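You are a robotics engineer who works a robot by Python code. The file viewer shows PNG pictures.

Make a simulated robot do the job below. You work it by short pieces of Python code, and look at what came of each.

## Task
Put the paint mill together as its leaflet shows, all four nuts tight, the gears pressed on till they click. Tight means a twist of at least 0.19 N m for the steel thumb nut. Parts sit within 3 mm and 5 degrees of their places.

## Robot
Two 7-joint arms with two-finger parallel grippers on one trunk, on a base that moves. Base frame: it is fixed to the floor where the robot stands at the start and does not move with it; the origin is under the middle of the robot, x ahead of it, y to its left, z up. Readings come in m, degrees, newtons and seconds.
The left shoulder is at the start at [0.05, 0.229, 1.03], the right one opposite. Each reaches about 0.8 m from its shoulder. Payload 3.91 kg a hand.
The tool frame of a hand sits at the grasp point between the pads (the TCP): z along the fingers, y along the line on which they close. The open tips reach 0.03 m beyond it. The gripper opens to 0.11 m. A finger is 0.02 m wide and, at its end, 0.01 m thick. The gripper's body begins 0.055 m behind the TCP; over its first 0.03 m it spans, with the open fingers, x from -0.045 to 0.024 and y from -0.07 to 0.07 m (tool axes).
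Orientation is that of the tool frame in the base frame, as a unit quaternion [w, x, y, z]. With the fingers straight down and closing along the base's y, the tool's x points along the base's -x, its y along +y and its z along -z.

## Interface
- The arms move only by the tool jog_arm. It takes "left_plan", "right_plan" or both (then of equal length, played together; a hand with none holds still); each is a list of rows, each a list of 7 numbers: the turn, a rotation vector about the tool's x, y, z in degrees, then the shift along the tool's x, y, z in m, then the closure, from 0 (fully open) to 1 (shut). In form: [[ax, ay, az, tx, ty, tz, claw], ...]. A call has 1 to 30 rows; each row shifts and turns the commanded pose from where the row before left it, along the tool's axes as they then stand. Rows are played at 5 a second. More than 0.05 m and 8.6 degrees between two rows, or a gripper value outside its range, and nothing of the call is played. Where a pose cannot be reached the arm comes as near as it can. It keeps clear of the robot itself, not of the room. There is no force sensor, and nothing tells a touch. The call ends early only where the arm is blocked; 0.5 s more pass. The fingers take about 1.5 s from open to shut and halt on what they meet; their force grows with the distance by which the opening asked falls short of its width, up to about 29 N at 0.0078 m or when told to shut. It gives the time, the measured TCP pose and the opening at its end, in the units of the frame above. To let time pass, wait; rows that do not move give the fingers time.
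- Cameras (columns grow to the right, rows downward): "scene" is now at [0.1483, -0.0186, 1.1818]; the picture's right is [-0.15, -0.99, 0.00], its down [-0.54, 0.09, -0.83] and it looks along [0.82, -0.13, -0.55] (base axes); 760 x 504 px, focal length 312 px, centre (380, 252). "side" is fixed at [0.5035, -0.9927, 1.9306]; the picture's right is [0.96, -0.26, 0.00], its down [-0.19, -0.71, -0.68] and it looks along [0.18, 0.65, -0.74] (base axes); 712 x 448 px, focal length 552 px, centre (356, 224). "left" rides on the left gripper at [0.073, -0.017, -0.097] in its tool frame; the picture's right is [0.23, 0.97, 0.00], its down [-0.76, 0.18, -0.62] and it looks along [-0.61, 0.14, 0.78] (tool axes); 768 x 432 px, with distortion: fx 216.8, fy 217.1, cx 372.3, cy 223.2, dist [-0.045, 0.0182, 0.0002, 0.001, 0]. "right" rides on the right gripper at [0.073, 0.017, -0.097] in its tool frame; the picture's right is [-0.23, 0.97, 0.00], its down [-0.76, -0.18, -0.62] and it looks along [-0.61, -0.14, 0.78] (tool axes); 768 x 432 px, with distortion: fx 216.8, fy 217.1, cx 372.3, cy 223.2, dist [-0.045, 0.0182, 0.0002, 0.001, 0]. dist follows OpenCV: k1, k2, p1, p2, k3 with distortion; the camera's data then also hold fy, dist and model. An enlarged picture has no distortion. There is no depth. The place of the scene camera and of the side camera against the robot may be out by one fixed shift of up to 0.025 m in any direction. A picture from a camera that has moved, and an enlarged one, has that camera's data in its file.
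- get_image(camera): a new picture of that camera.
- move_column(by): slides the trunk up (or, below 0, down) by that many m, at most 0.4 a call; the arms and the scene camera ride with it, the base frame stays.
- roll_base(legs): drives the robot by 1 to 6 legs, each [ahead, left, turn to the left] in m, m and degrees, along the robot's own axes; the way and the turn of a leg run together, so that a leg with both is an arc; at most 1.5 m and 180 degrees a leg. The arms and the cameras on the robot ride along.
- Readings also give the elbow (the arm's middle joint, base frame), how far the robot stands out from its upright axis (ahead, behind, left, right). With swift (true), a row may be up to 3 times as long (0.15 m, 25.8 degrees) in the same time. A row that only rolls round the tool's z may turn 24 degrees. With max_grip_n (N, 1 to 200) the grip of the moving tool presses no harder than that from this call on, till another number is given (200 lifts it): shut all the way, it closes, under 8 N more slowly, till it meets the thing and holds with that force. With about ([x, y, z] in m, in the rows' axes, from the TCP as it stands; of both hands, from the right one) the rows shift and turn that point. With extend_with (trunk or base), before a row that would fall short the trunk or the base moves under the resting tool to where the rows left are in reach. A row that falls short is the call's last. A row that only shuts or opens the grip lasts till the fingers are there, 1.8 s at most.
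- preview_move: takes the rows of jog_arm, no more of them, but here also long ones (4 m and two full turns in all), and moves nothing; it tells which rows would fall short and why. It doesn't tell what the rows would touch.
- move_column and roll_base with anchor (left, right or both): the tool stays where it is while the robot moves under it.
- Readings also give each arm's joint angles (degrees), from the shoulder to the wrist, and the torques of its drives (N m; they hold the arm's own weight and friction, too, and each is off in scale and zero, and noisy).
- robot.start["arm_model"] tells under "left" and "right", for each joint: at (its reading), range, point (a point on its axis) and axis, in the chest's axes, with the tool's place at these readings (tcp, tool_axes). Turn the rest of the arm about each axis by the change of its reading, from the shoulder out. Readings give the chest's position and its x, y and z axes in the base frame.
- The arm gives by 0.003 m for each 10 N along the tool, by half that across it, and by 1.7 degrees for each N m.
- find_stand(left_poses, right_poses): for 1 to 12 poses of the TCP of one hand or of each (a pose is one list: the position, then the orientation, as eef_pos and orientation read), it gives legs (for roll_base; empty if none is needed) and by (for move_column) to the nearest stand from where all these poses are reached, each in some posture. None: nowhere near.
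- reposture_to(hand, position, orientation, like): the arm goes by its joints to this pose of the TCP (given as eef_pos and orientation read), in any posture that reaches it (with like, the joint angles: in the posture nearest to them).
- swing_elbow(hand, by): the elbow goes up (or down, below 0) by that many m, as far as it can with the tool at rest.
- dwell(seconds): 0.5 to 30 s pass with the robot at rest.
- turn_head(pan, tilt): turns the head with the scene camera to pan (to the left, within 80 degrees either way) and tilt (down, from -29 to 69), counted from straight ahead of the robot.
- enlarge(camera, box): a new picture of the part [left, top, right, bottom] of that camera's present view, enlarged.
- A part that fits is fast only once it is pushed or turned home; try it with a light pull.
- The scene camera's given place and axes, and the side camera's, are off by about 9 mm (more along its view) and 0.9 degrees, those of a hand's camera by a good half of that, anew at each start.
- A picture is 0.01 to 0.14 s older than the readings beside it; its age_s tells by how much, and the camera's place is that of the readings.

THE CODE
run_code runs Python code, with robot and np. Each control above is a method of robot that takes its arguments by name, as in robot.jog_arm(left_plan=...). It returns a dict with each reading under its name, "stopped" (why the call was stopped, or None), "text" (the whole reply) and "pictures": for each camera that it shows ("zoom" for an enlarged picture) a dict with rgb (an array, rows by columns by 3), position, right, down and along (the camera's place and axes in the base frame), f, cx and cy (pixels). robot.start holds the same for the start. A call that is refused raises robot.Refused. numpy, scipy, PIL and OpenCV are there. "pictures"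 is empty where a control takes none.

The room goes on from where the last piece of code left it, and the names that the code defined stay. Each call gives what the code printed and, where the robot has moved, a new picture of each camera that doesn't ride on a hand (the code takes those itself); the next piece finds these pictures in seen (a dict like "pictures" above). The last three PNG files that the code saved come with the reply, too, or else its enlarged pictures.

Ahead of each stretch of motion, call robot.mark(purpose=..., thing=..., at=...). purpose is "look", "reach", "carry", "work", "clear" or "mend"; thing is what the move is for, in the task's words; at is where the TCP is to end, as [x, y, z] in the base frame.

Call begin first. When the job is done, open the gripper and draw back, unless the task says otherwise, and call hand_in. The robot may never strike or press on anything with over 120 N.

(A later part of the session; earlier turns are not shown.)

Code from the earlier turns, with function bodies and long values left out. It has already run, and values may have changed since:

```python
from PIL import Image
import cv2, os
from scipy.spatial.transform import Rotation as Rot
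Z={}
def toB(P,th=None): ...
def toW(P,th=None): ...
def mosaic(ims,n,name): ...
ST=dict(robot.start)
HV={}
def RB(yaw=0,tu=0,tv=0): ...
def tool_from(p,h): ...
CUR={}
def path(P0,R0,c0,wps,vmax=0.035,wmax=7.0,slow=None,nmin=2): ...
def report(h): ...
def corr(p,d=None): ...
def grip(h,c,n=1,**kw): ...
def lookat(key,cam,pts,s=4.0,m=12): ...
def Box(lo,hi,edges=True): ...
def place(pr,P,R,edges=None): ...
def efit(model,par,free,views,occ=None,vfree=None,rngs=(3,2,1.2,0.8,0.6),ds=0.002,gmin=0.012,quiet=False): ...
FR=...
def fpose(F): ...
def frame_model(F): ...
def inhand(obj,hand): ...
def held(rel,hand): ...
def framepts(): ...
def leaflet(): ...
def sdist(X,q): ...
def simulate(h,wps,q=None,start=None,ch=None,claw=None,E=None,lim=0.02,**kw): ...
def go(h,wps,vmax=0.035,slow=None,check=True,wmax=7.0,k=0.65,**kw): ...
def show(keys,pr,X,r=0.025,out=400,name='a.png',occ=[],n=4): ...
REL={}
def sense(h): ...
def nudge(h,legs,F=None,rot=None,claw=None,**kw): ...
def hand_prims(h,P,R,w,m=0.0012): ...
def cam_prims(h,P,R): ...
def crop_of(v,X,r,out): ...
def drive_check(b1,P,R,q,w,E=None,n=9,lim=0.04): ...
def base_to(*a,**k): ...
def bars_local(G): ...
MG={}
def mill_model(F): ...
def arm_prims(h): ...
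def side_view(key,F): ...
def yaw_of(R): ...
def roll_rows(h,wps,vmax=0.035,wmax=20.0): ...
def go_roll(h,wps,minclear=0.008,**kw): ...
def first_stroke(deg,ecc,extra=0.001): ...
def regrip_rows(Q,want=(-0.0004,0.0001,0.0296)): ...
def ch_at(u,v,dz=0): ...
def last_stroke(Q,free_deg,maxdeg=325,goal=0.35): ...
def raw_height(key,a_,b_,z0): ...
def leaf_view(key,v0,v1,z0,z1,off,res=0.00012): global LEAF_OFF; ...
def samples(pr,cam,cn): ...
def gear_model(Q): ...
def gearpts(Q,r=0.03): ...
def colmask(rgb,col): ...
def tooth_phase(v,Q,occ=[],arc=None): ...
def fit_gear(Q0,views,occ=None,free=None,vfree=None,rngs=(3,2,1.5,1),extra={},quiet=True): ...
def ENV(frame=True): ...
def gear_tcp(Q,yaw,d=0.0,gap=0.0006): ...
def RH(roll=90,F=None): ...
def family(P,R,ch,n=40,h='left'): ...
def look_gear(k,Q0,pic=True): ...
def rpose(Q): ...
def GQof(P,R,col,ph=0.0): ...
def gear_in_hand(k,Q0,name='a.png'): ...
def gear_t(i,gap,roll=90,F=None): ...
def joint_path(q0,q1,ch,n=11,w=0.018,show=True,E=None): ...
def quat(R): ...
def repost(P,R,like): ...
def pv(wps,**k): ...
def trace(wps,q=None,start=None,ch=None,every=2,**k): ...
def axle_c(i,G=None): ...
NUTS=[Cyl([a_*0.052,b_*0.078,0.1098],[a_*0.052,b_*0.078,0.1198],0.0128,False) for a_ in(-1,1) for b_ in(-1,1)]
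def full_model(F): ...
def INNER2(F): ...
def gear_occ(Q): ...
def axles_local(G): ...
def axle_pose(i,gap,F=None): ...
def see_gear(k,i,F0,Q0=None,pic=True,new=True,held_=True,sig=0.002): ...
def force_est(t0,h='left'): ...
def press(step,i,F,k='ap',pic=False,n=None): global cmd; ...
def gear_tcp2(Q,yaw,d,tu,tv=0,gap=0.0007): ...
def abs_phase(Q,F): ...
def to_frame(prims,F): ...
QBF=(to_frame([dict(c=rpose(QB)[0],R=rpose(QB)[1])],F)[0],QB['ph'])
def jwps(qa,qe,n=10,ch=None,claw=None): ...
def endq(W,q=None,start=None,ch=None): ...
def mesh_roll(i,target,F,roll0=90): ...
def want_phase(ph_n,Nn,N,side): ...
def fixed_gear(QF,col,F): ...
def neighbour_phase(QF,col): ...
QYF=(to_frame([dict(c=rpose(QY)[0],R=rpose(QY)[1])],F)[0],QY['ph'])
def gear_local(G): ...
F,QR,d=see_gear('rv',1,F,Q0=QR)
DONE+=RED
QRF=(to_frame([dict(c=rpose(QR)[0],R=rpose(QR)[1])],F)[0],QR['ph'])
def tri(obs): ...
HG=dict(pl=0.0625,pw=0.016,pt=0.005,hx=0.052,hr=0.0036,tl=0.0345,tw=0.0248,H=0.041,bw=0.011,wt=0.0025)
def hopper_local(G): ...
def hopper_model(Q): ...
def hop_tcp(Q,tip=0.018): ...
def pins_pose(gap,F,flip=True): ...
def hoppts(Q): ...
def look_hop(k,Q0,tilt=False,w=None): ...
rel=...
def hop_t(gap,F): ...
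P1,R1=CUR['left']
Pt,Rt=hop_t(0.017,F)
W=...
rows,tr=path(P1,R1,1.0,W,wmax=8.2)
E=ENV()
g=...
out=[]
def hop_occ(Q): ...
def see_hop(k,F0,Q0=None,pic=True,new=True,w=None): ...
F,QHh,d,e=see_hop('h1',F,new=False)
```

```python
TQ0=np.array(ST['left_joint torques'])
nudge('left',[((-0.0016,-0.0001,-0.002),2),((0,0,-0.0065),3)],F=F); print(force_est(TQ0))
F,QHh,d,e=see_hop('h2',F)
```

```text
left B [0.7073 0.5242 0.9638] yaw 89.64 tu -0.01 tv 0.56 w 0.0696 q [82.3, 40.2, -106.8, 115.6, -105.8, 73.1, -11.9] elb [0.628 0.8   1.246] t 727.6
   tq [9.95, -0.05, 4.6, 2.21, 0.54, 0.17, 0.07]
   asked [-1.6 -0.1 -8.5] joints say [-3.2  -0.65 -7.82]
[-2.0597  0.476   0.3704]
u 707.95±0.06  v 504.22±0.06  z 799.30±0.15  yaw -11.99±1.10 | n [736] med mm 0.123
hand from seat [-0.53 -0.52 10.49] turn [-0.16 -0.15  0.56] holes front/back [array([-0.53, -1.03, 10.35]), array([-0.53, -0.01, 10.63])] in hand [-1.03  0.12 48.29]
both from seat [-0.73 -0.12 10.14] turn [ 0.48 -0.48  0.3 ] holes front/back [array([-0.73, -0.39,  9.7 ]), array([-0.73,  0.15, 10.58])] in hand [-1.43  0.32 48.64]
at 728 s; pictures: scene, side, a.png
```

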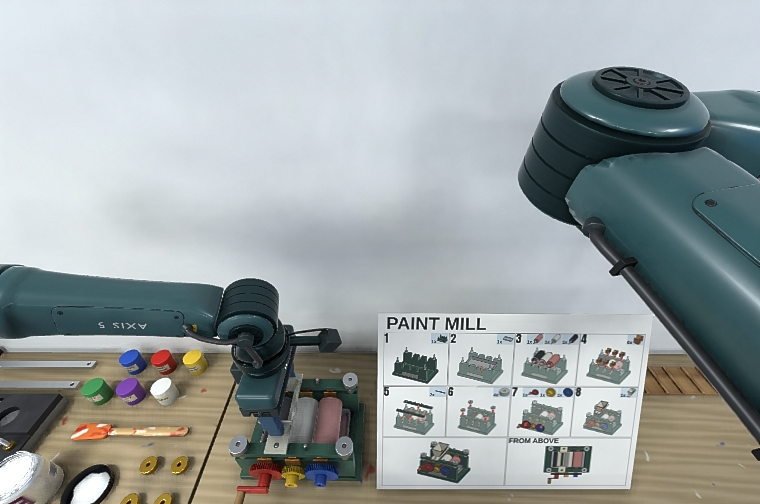

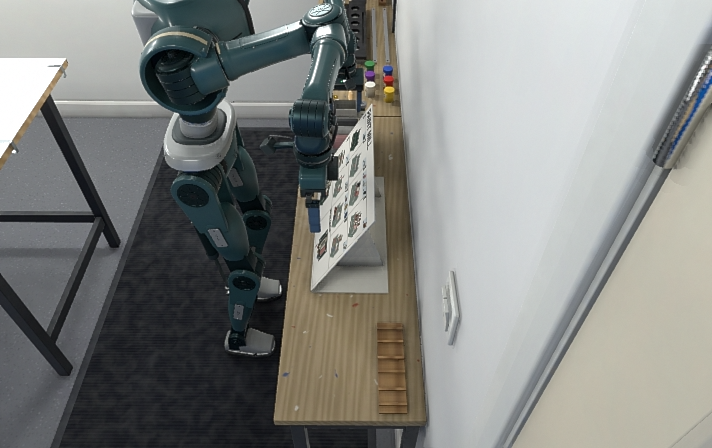

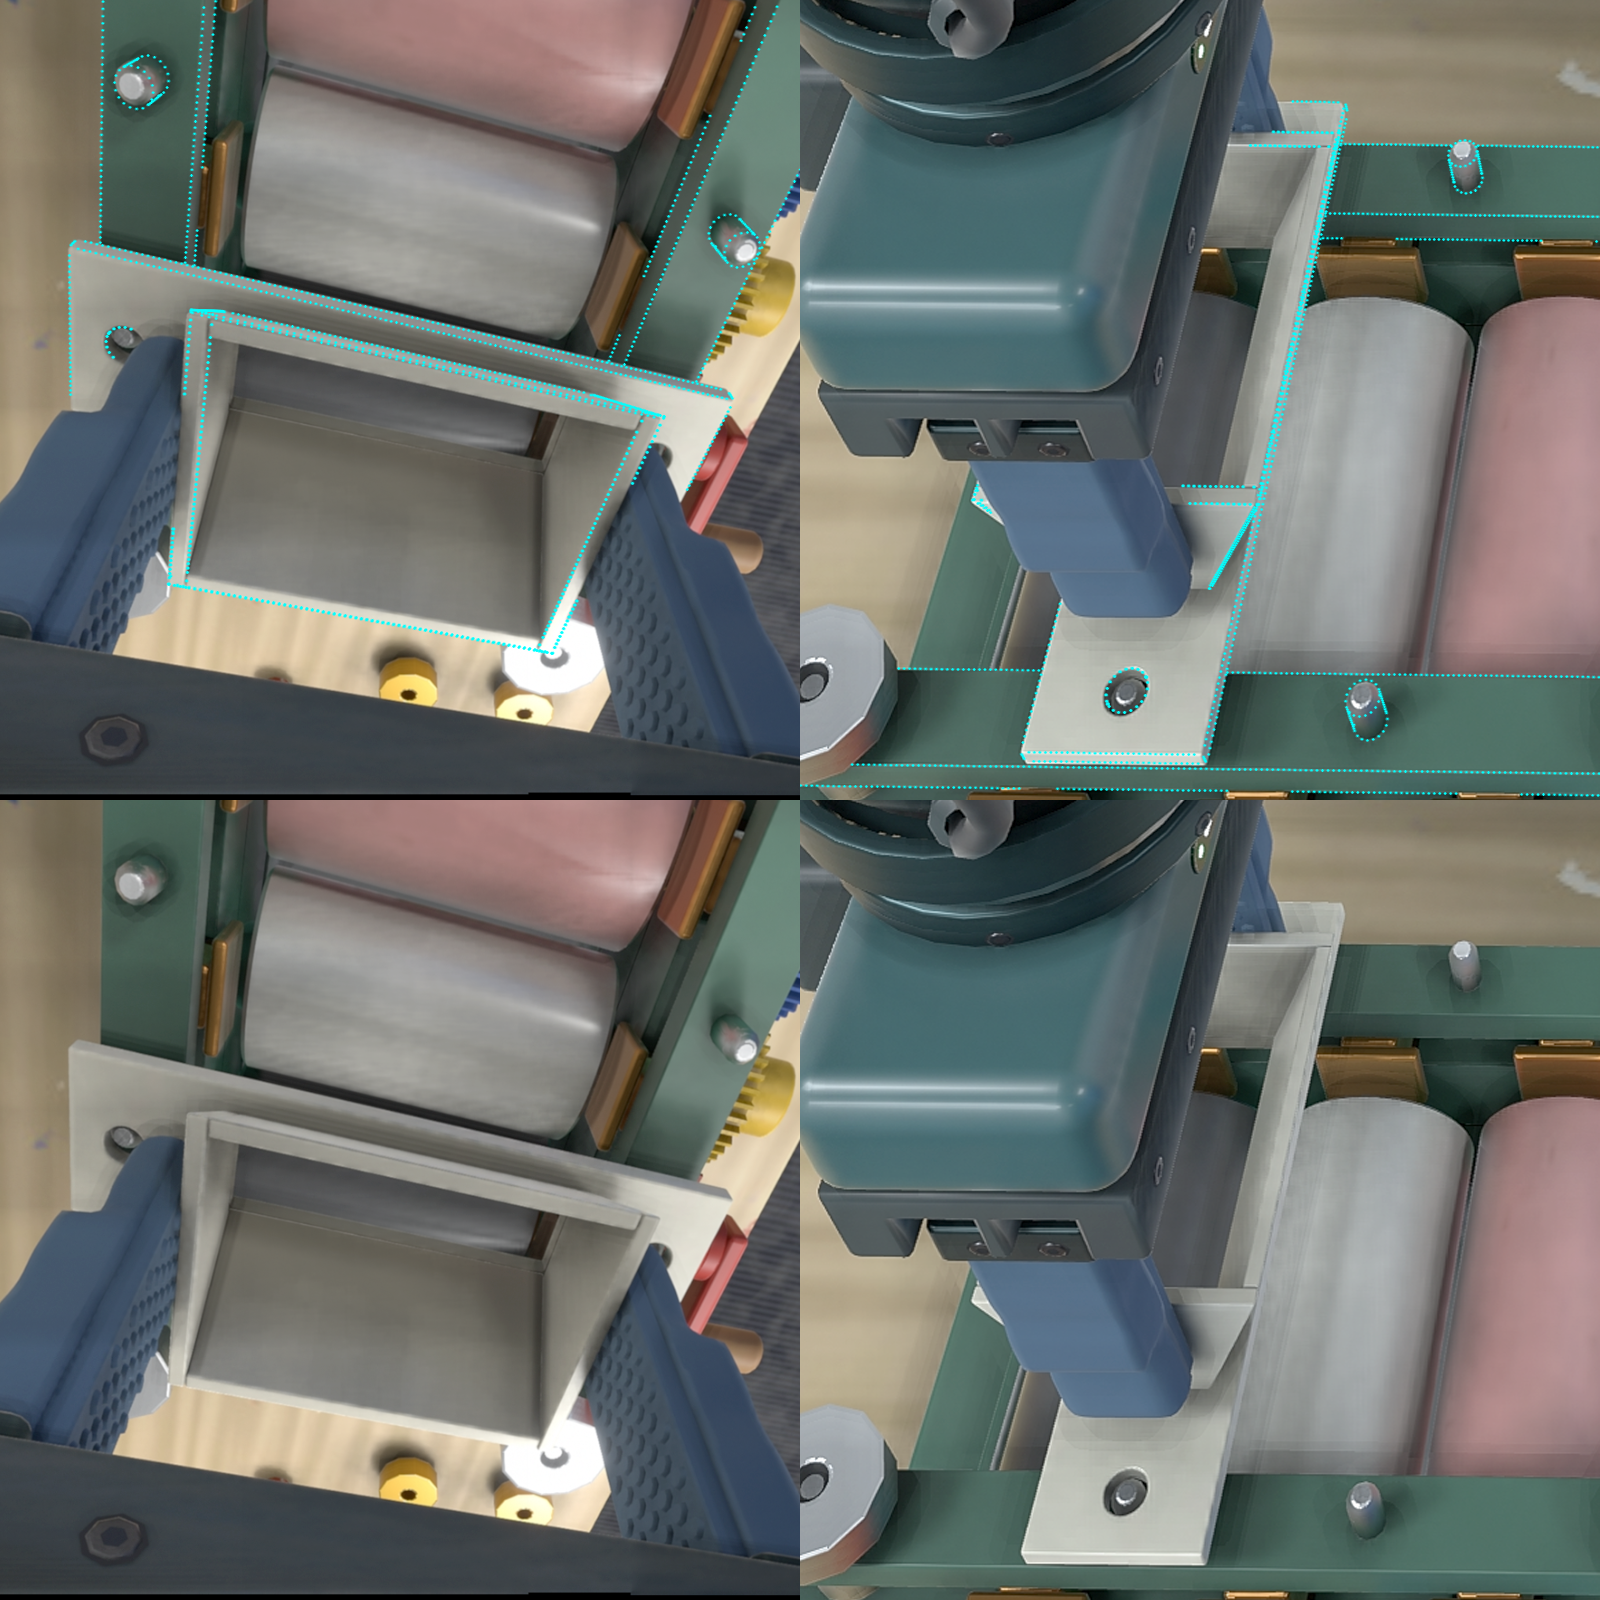

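```python
TQ0=np.array(ST['left_joint torques'])
nudge('left',[((0.0004,0.0002,-0.004),2),((0,0,-0.0085),4)],F=F); print(force_est(TQ0))
F,QHh,d,e=see_hop('h3',F)
```

```text
left B [0.708  0.5244 0.9546] yaw 89.54 tu -0.24 tv 0.28 w 0.0696 q [81.3, 39.6, -107.2, 114.3, -106.4, 72.6, -12.3] elb [0.63  0.796 1.243] t 729.1
   tq [7.13, -0.67, 2.94, 0.83, -0.07, -0.28, 0.02]
   asked [  0.4   0.2 -12.5] joints say [ 1.23  0.09 -9.06]
[  3.119   -1.4387 -10.8254]
u 708.39±0.06  v 504.33±0.06  z 798.82±0.15  yaw -13.58±1.12 | n [723] med mm 0.146
hand from seat [-0.57 -0.17  1.63] turn [0.08 0.19 0.56] holes front/back [array([-0.57, -0.68,  1.8 ]), array([-0.57,  0.34,  1.47])] in hand [-1.09  0.16 48.41]
both from seat [-0.68  0.04  1.53] turn [ 0.88 -0.13  0.44] holes front/back [array([-0.68, -0.35,  1.41]), array([-0.68,  0.44,  1.65])] in hand [-1.3   0.28 48.51]
at 729 s; pictures: scene, side, a.png
```

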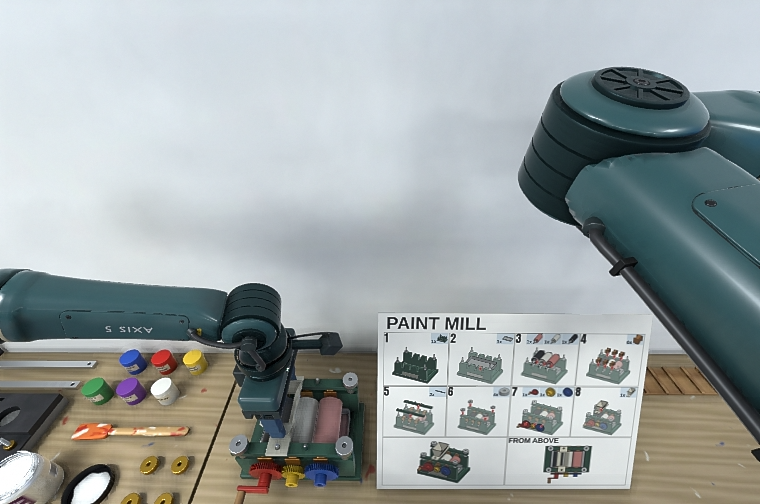

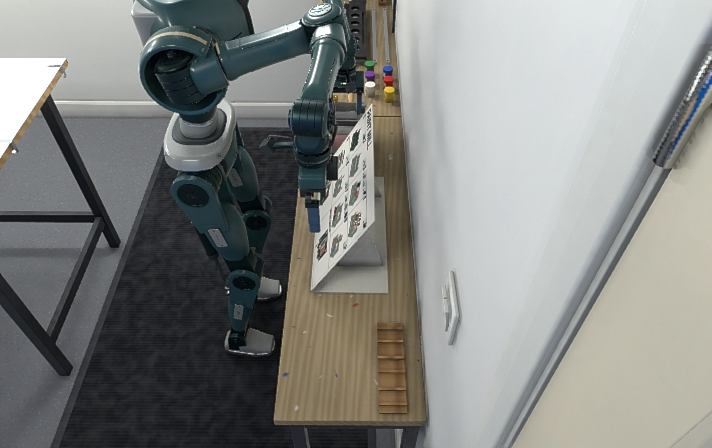

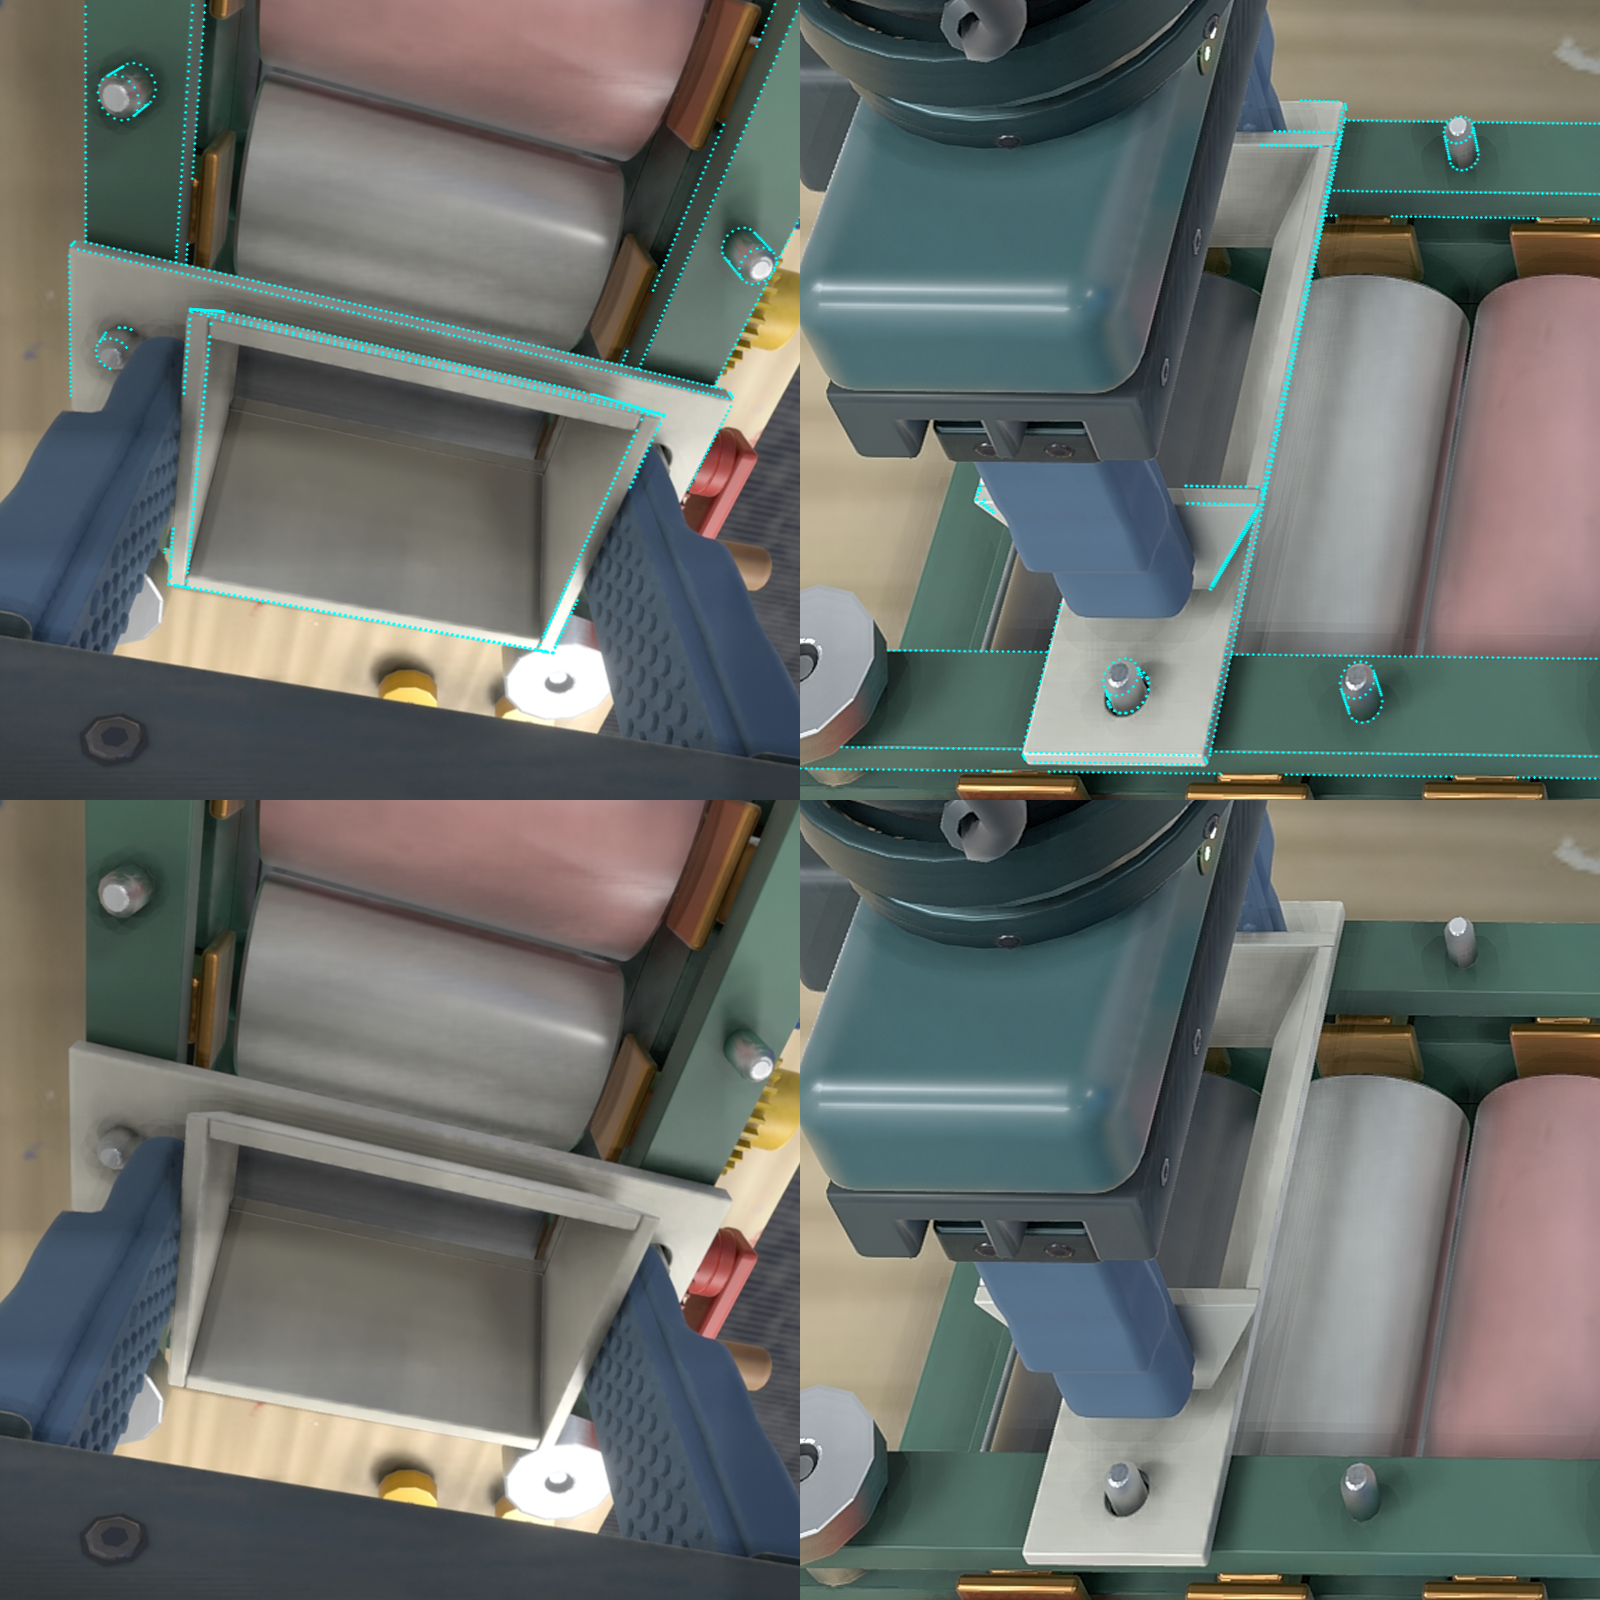

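```python
Pe=toW([0.60,0.68,1.07])
robot.mark(purpose='clear',thing='hopper',at=[float(x) for x in Pe])
nudge('left',[((0,0,0.003),2)],F=F)
grip('left',0.24,max_grip_n=200)
P1,R1=CUR['left']
go('left',[(P1+[0,0,0.04],R1,None)],vmax=0.016)
F,QHf,d,e=see_hop('h4',F,Q0=QHh)
```

```text
left B [0.7077 0.5246 0.9551] yaw 89.40 tu -0.15 tv 0.25 w 0.0696 q [81.3, 39.8, -107.2, 114.5, -106.4, 72.5, -12.5] elb [0.63  0.796 1.24 ] t 729.8
   tq [10.16, -0.28, 4.58, 1.94, 0.08, 0.44, 0.18]
   asked [0. 0. 3.] joints say [-0.73  0.38  0.21]
left B [0.7075 0.5244 0.9553] yaw 89.39 tu -0.16 tv 0.28 w 0.0835 q [81.3, 39.8, -107.2, 114.6, -106.5, 72.5, -12.4] elb [0.63  0.796 1.24 ] t 730.6
   tq [11.32, -0.43, 4.86, 1.55, 0.1, 0.13, 0.05]
left B [0.7061 0.5251 0.9939] yaw 89.45 tu -0.18 tv 0.32 w 0.0835 q [85.1, 41.4, -104.3, 118.0, -102.1, 76.4, -12.2] elb [0.627 0.806 1.256] t 731.9
   tq [10.76, -0.57, 4.76, 0.95, 0.22, 0.1, -0.03]
   rows 4 err mm [-1.37  0.65 -1.35] deg [ 0.01 -0.04  0.06]
u 708.35±0.05  v 505.20±0.05  z 799.23±0.17  yaw -12.38±0.80 | n [853] med mm 0.129
hand from seat [-0.5  -0.39  1.96] turn [0.3  0.12 0.37] holes front/back [array([-0.49, -0.73,  2.06]), array([-0.5 , -0.06,  1.85])] in hand [-0.98 -1.46 87.05]
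both from seat [-0.59  0.07  1.34] turn [0.95 0.05 0.28] holes front/back [array([-0.59, -0.19,  1.39]), array([-0.59,  0.32,  1.3 ])] in hand [-1.44 -1.36 87.66]
at 732 s; pictures: scene, side, a.png
```

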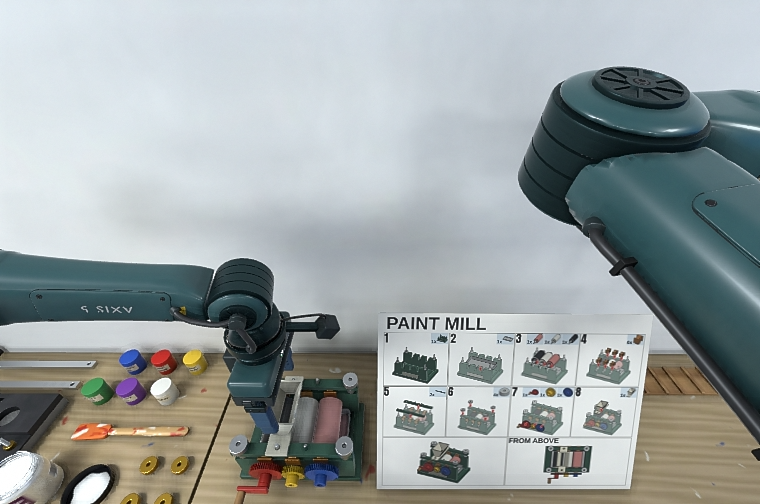

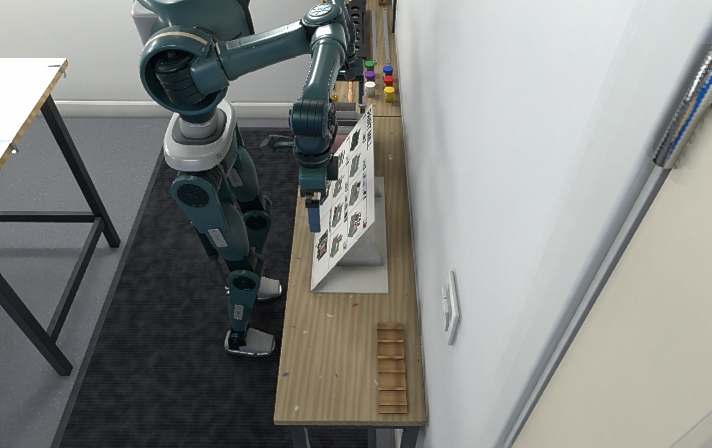

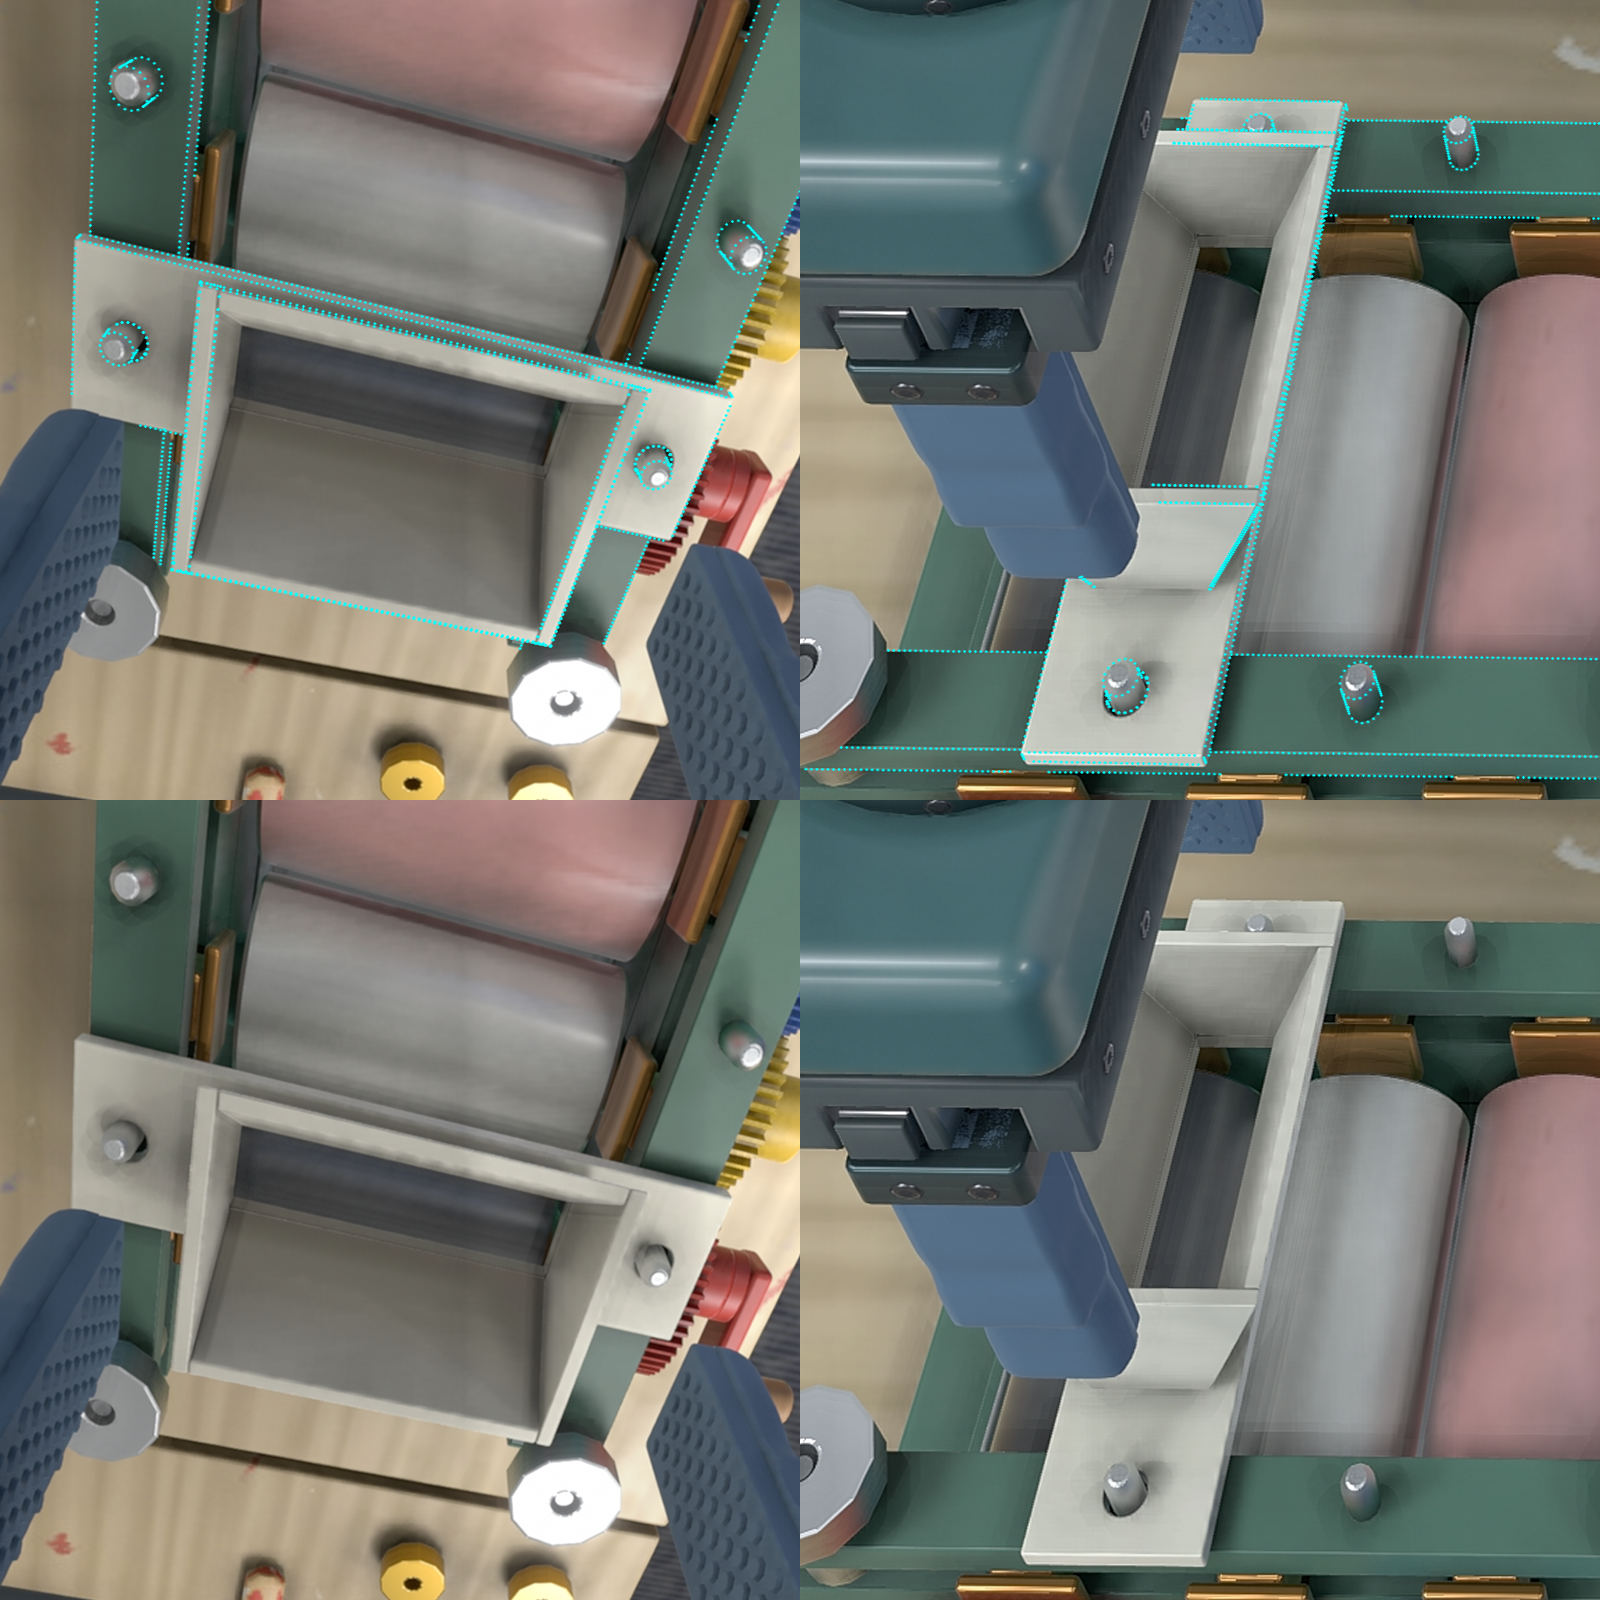

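```python
P1,R1=CUR['left']; Pe=toW([0.72,0.70,1.04])
W=[(P1+toW([0,0.01,0.02]),R1,None),(Pe,R1,0.0)]
simulate('left',W,lim=0.05)
robot.mark(purpose='clear',thing='paint mill',at=[float(x) for x in Pe+toW([-0.26,0,0])])
r=go('left',W)
if r and not r.get('stopped'):
    drive_check((0.08,0.385),*CUR['left'],ST['left_joint angles'],0.11,lim=0.06)
    base_to(0.08,0.385); sense('left'); report('left')
pts=framepts()+gearpts(QR,0.035)+hoppts(QHf)
lookat('Sfin','scene',pts,6,m=4); lookat('Dfin','side',pts,6,m=2); lookat('Hfin','left',pts,6,m=4)
def big(k,s):
    im=Image.fromarray(HV[k]['rgb']); f=s/max(im.size); return im.resize((int(im.size[0]*f),int(im.size[1]*f)),Image.LANCZOS)
mosaic([big('Sfin',950),big('Dfin',950),big('Hfin',950)],2,'a.png')
```

```text
sim rows 7 q [  92.   71. -103.  118.  -95.   80.  -44.] elb [0.502 0.901 1.285] ikerr 0.0 limit margin 22 {}
left B [0.721  0.6995 1.0408] yaw 89.31 tu -0.14 tv 0.39 w 0.1098 q [91.3, 70.8, -102.2, 117.3, -95.1, 79.8, -44.0] elb [0.502 0.899 1.283] t 733.8
   tq [8.32, -1.18, 5.21, 1.06, -0.1, 0.12, 0.09]
   rows 7 err mm [ 1.03 -0.54  0.75] deg [-0.06 -0.05 -0.14]
drive ends [0.4638 0.6994 1.0408] {}
base [0.0737 0.3865] -15.7 t 736.0
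left B [0.4628 0.6973 1.0408] yaw 88.96 tu -0.19 tv 0.47 w 0.1098 q [91.3, 70.8, -102.2, 117.4, -95.2, 79.9, -43.8] elb [0.242 0.898 1.281] t 736.0
   tq [8.83, -1.36, 5.05, 0.78, -0.03, -0.01, 0.08]
at 736 s; pictures: scene, side, a.png
```

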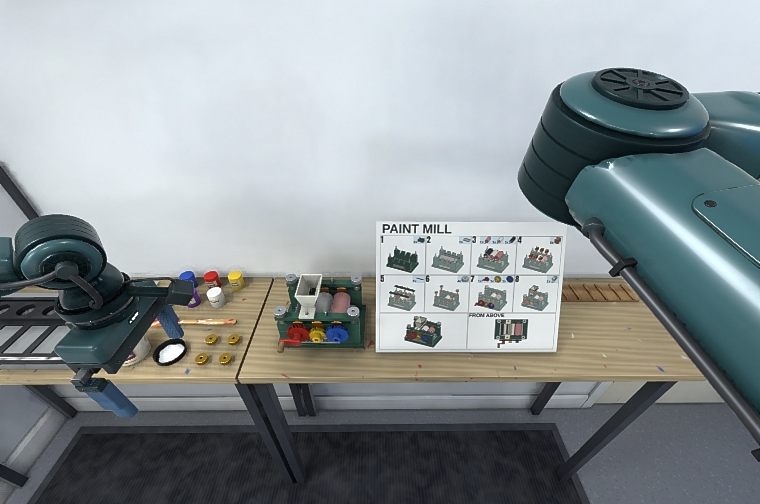

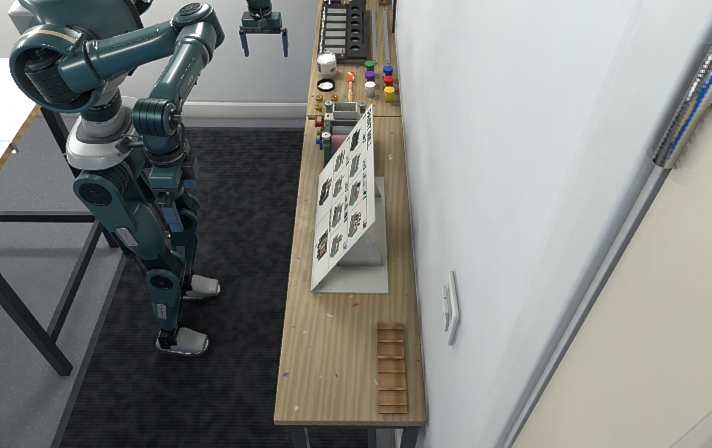

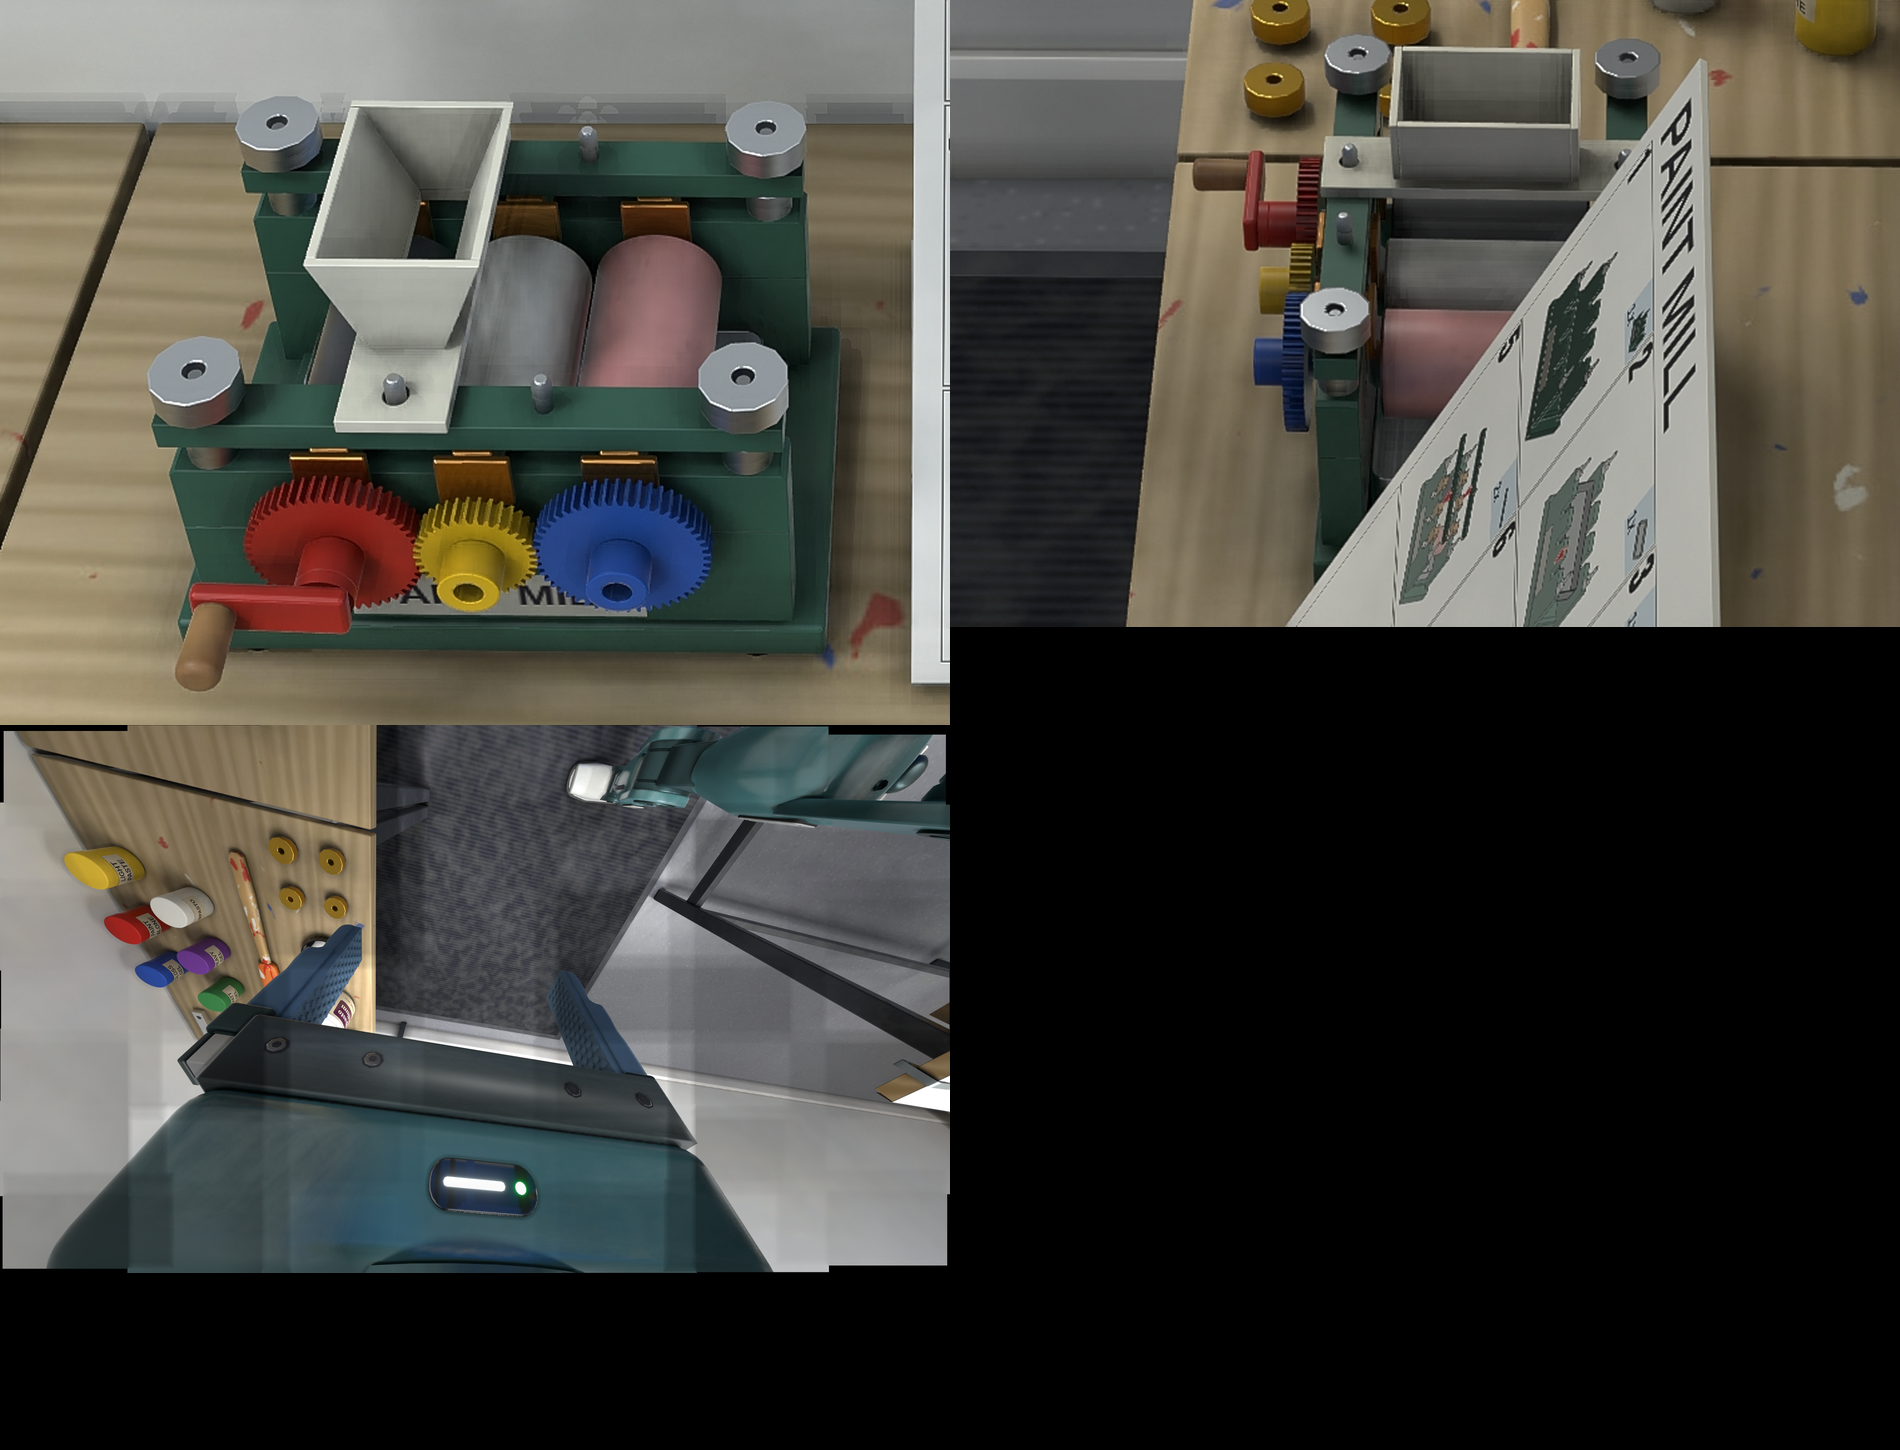

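```python
F2=dict(FR); I=INNER2(F2); Ph,Rh=pins_pose(0.001,F2); Q0=GQof(Ph,Rh,'hop'); ho=hop_occ(Q0); L=leaflet()
s=efit(mill_model,F2,{},[corr(HV['Sfin'])],[ho+I],{0:(0.002,0.004)},rngs=(6,5,4,3,2.5,2,1.5,1,0.7),ds=0.0015,quiet=False)[1][0]
sd_=efit(mill_model,F2,{},[side_view('Dfin',F2)],[ho+L+I],{0:(0.0002,0.002)},rngs=(2,1.5,1,0.7,0.5),ds=0.0012,quiet=False)[1][0]
fo=frame_model(F2)+place(bars_local(MG),*fpose(F2),False); Rf=fpose(F2)[1]
Q,_=efit(hopper_model,dict(Q0,pt=HG['pt']),dict(u=.002,v=.002,z=.002,ex=.01,ey=.01,ez=.01),[s,sd_],[fo+I,fo+I+L],rngs=(2,1.5,1,0.7,0.5,0.4),ds=0.001,quiet=True)
Pp,Rp=pins_pose(0,F2); print('hopper from seat',(Rf.T@(rpose(Q)[0]-Pp)*1000).round(2),np.degrees(Rf.T@Rot.from_matrix(rpose(Q)[1]@Rp.T).as_rotvec()).round(2))
I0=place([q for k,q in enumerate(DONE[:30]) if not(k<12 and k%4 in(2,3))]+NUTS,*fpose(F2),False)
GS={'red':(1,QRF),'yellow':(0,QYF),'blue':(-1,QBF)}
for col,(i,QF) in GS.items():
    Qg=fixed_gear(QF,col,F2); oth=sum([gear_occ(fixed_gear(v_[1],c_,F2)) for c_,v_ in GS.items() if c_!=col],[])
    Qg,_=efit(gear_model,dict(Qg,teeth=True),dict(u=.002,v=.001,z=.001,ex=.01,ey=.01,ph=.02),[s,sd_],[fo+I0+oth+ho,fo+I0+oth+ho+L],rngs=(1,0.7,0.5,0.4),ds=0.0007,quiet=True)
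    print(col,(Rf.T@(rpose(Qg)[0]-axle_pose(i,0,F2)[0])*1000).round(2),np.degrees((-Rf.T@rpose(Qg)[1][:,2])[1:]).round(2))
a=Image.fromarray(robot.start['pictures']['side']['rgb']); b=Image.fromarray(robot.get_image(camera='side')['pictures']['side']['rgb'])
ims=[im.crop((260,0,480,448)).resize((550,1120),Image.LANCZOS) for im in(a,b)]
Cc=Pp+Rp@[0.052,0,0.003]; z=[Image.fromarray(crop_of(vv,Cc,0.028,560)['rgb']) for vv in(s,sd_)]
col_=Image.new('RGB',(560,1120)); col_.paste(z[0],(0,0)); col_.paste(z[1],(0,560)); mosaic(ims+[col_],3,'a.png')
```

```text
| n [1640] med mm 0.168
  view 0 [ 0.03  0.05 -0.04] [-2.3  -1.29  0.56]
 | n [801] med mm 0.238
  view 0 [0. 0. 0.] [-0.03 -1.15  0.87]
hopper from seat [-0.28  0.5   0.42] [ 0.02 -0.11  0.3 ]
red [-0.22 -0.03 -0.06] [ 0.36 -0.23]
yellow [-0.41 -0.   -0.27] [-0.27  0.15]
blue [-0.16  0.5  -0.14] [-0.04 -0.11]
at 736 s; pictures: a.png
```

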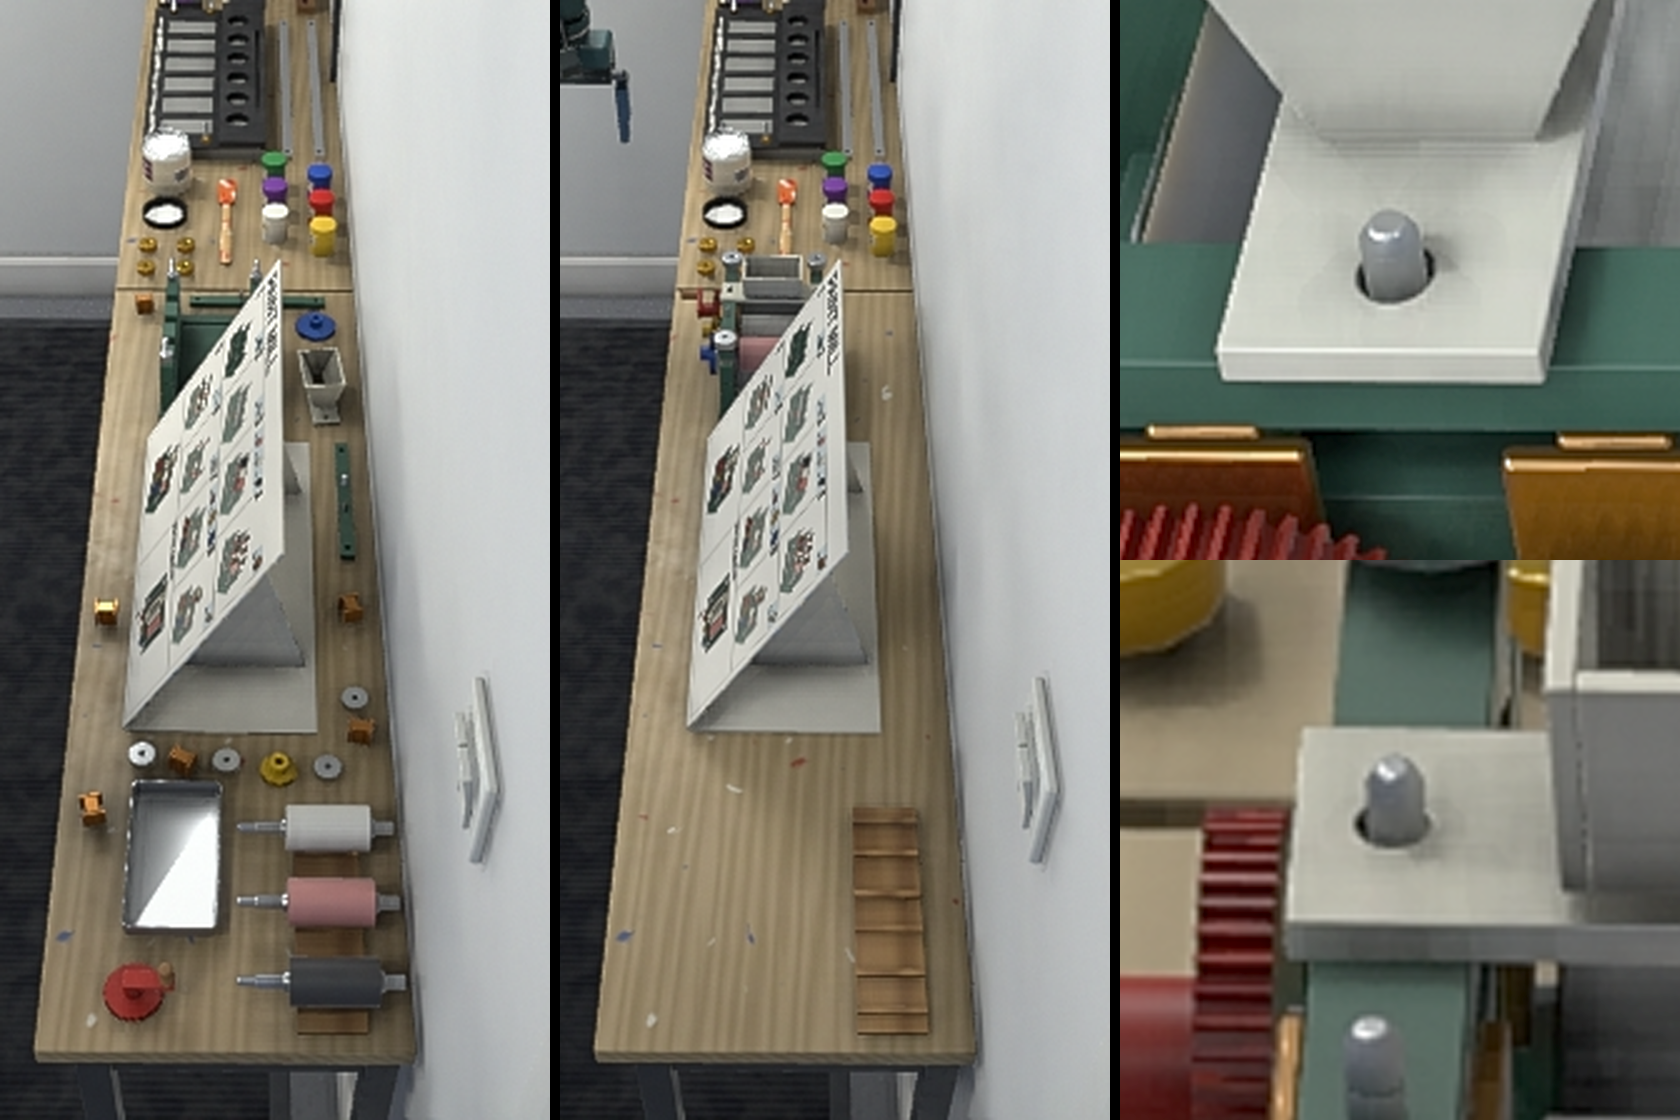

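Request:
hand_in()

```text
Handed in.
```

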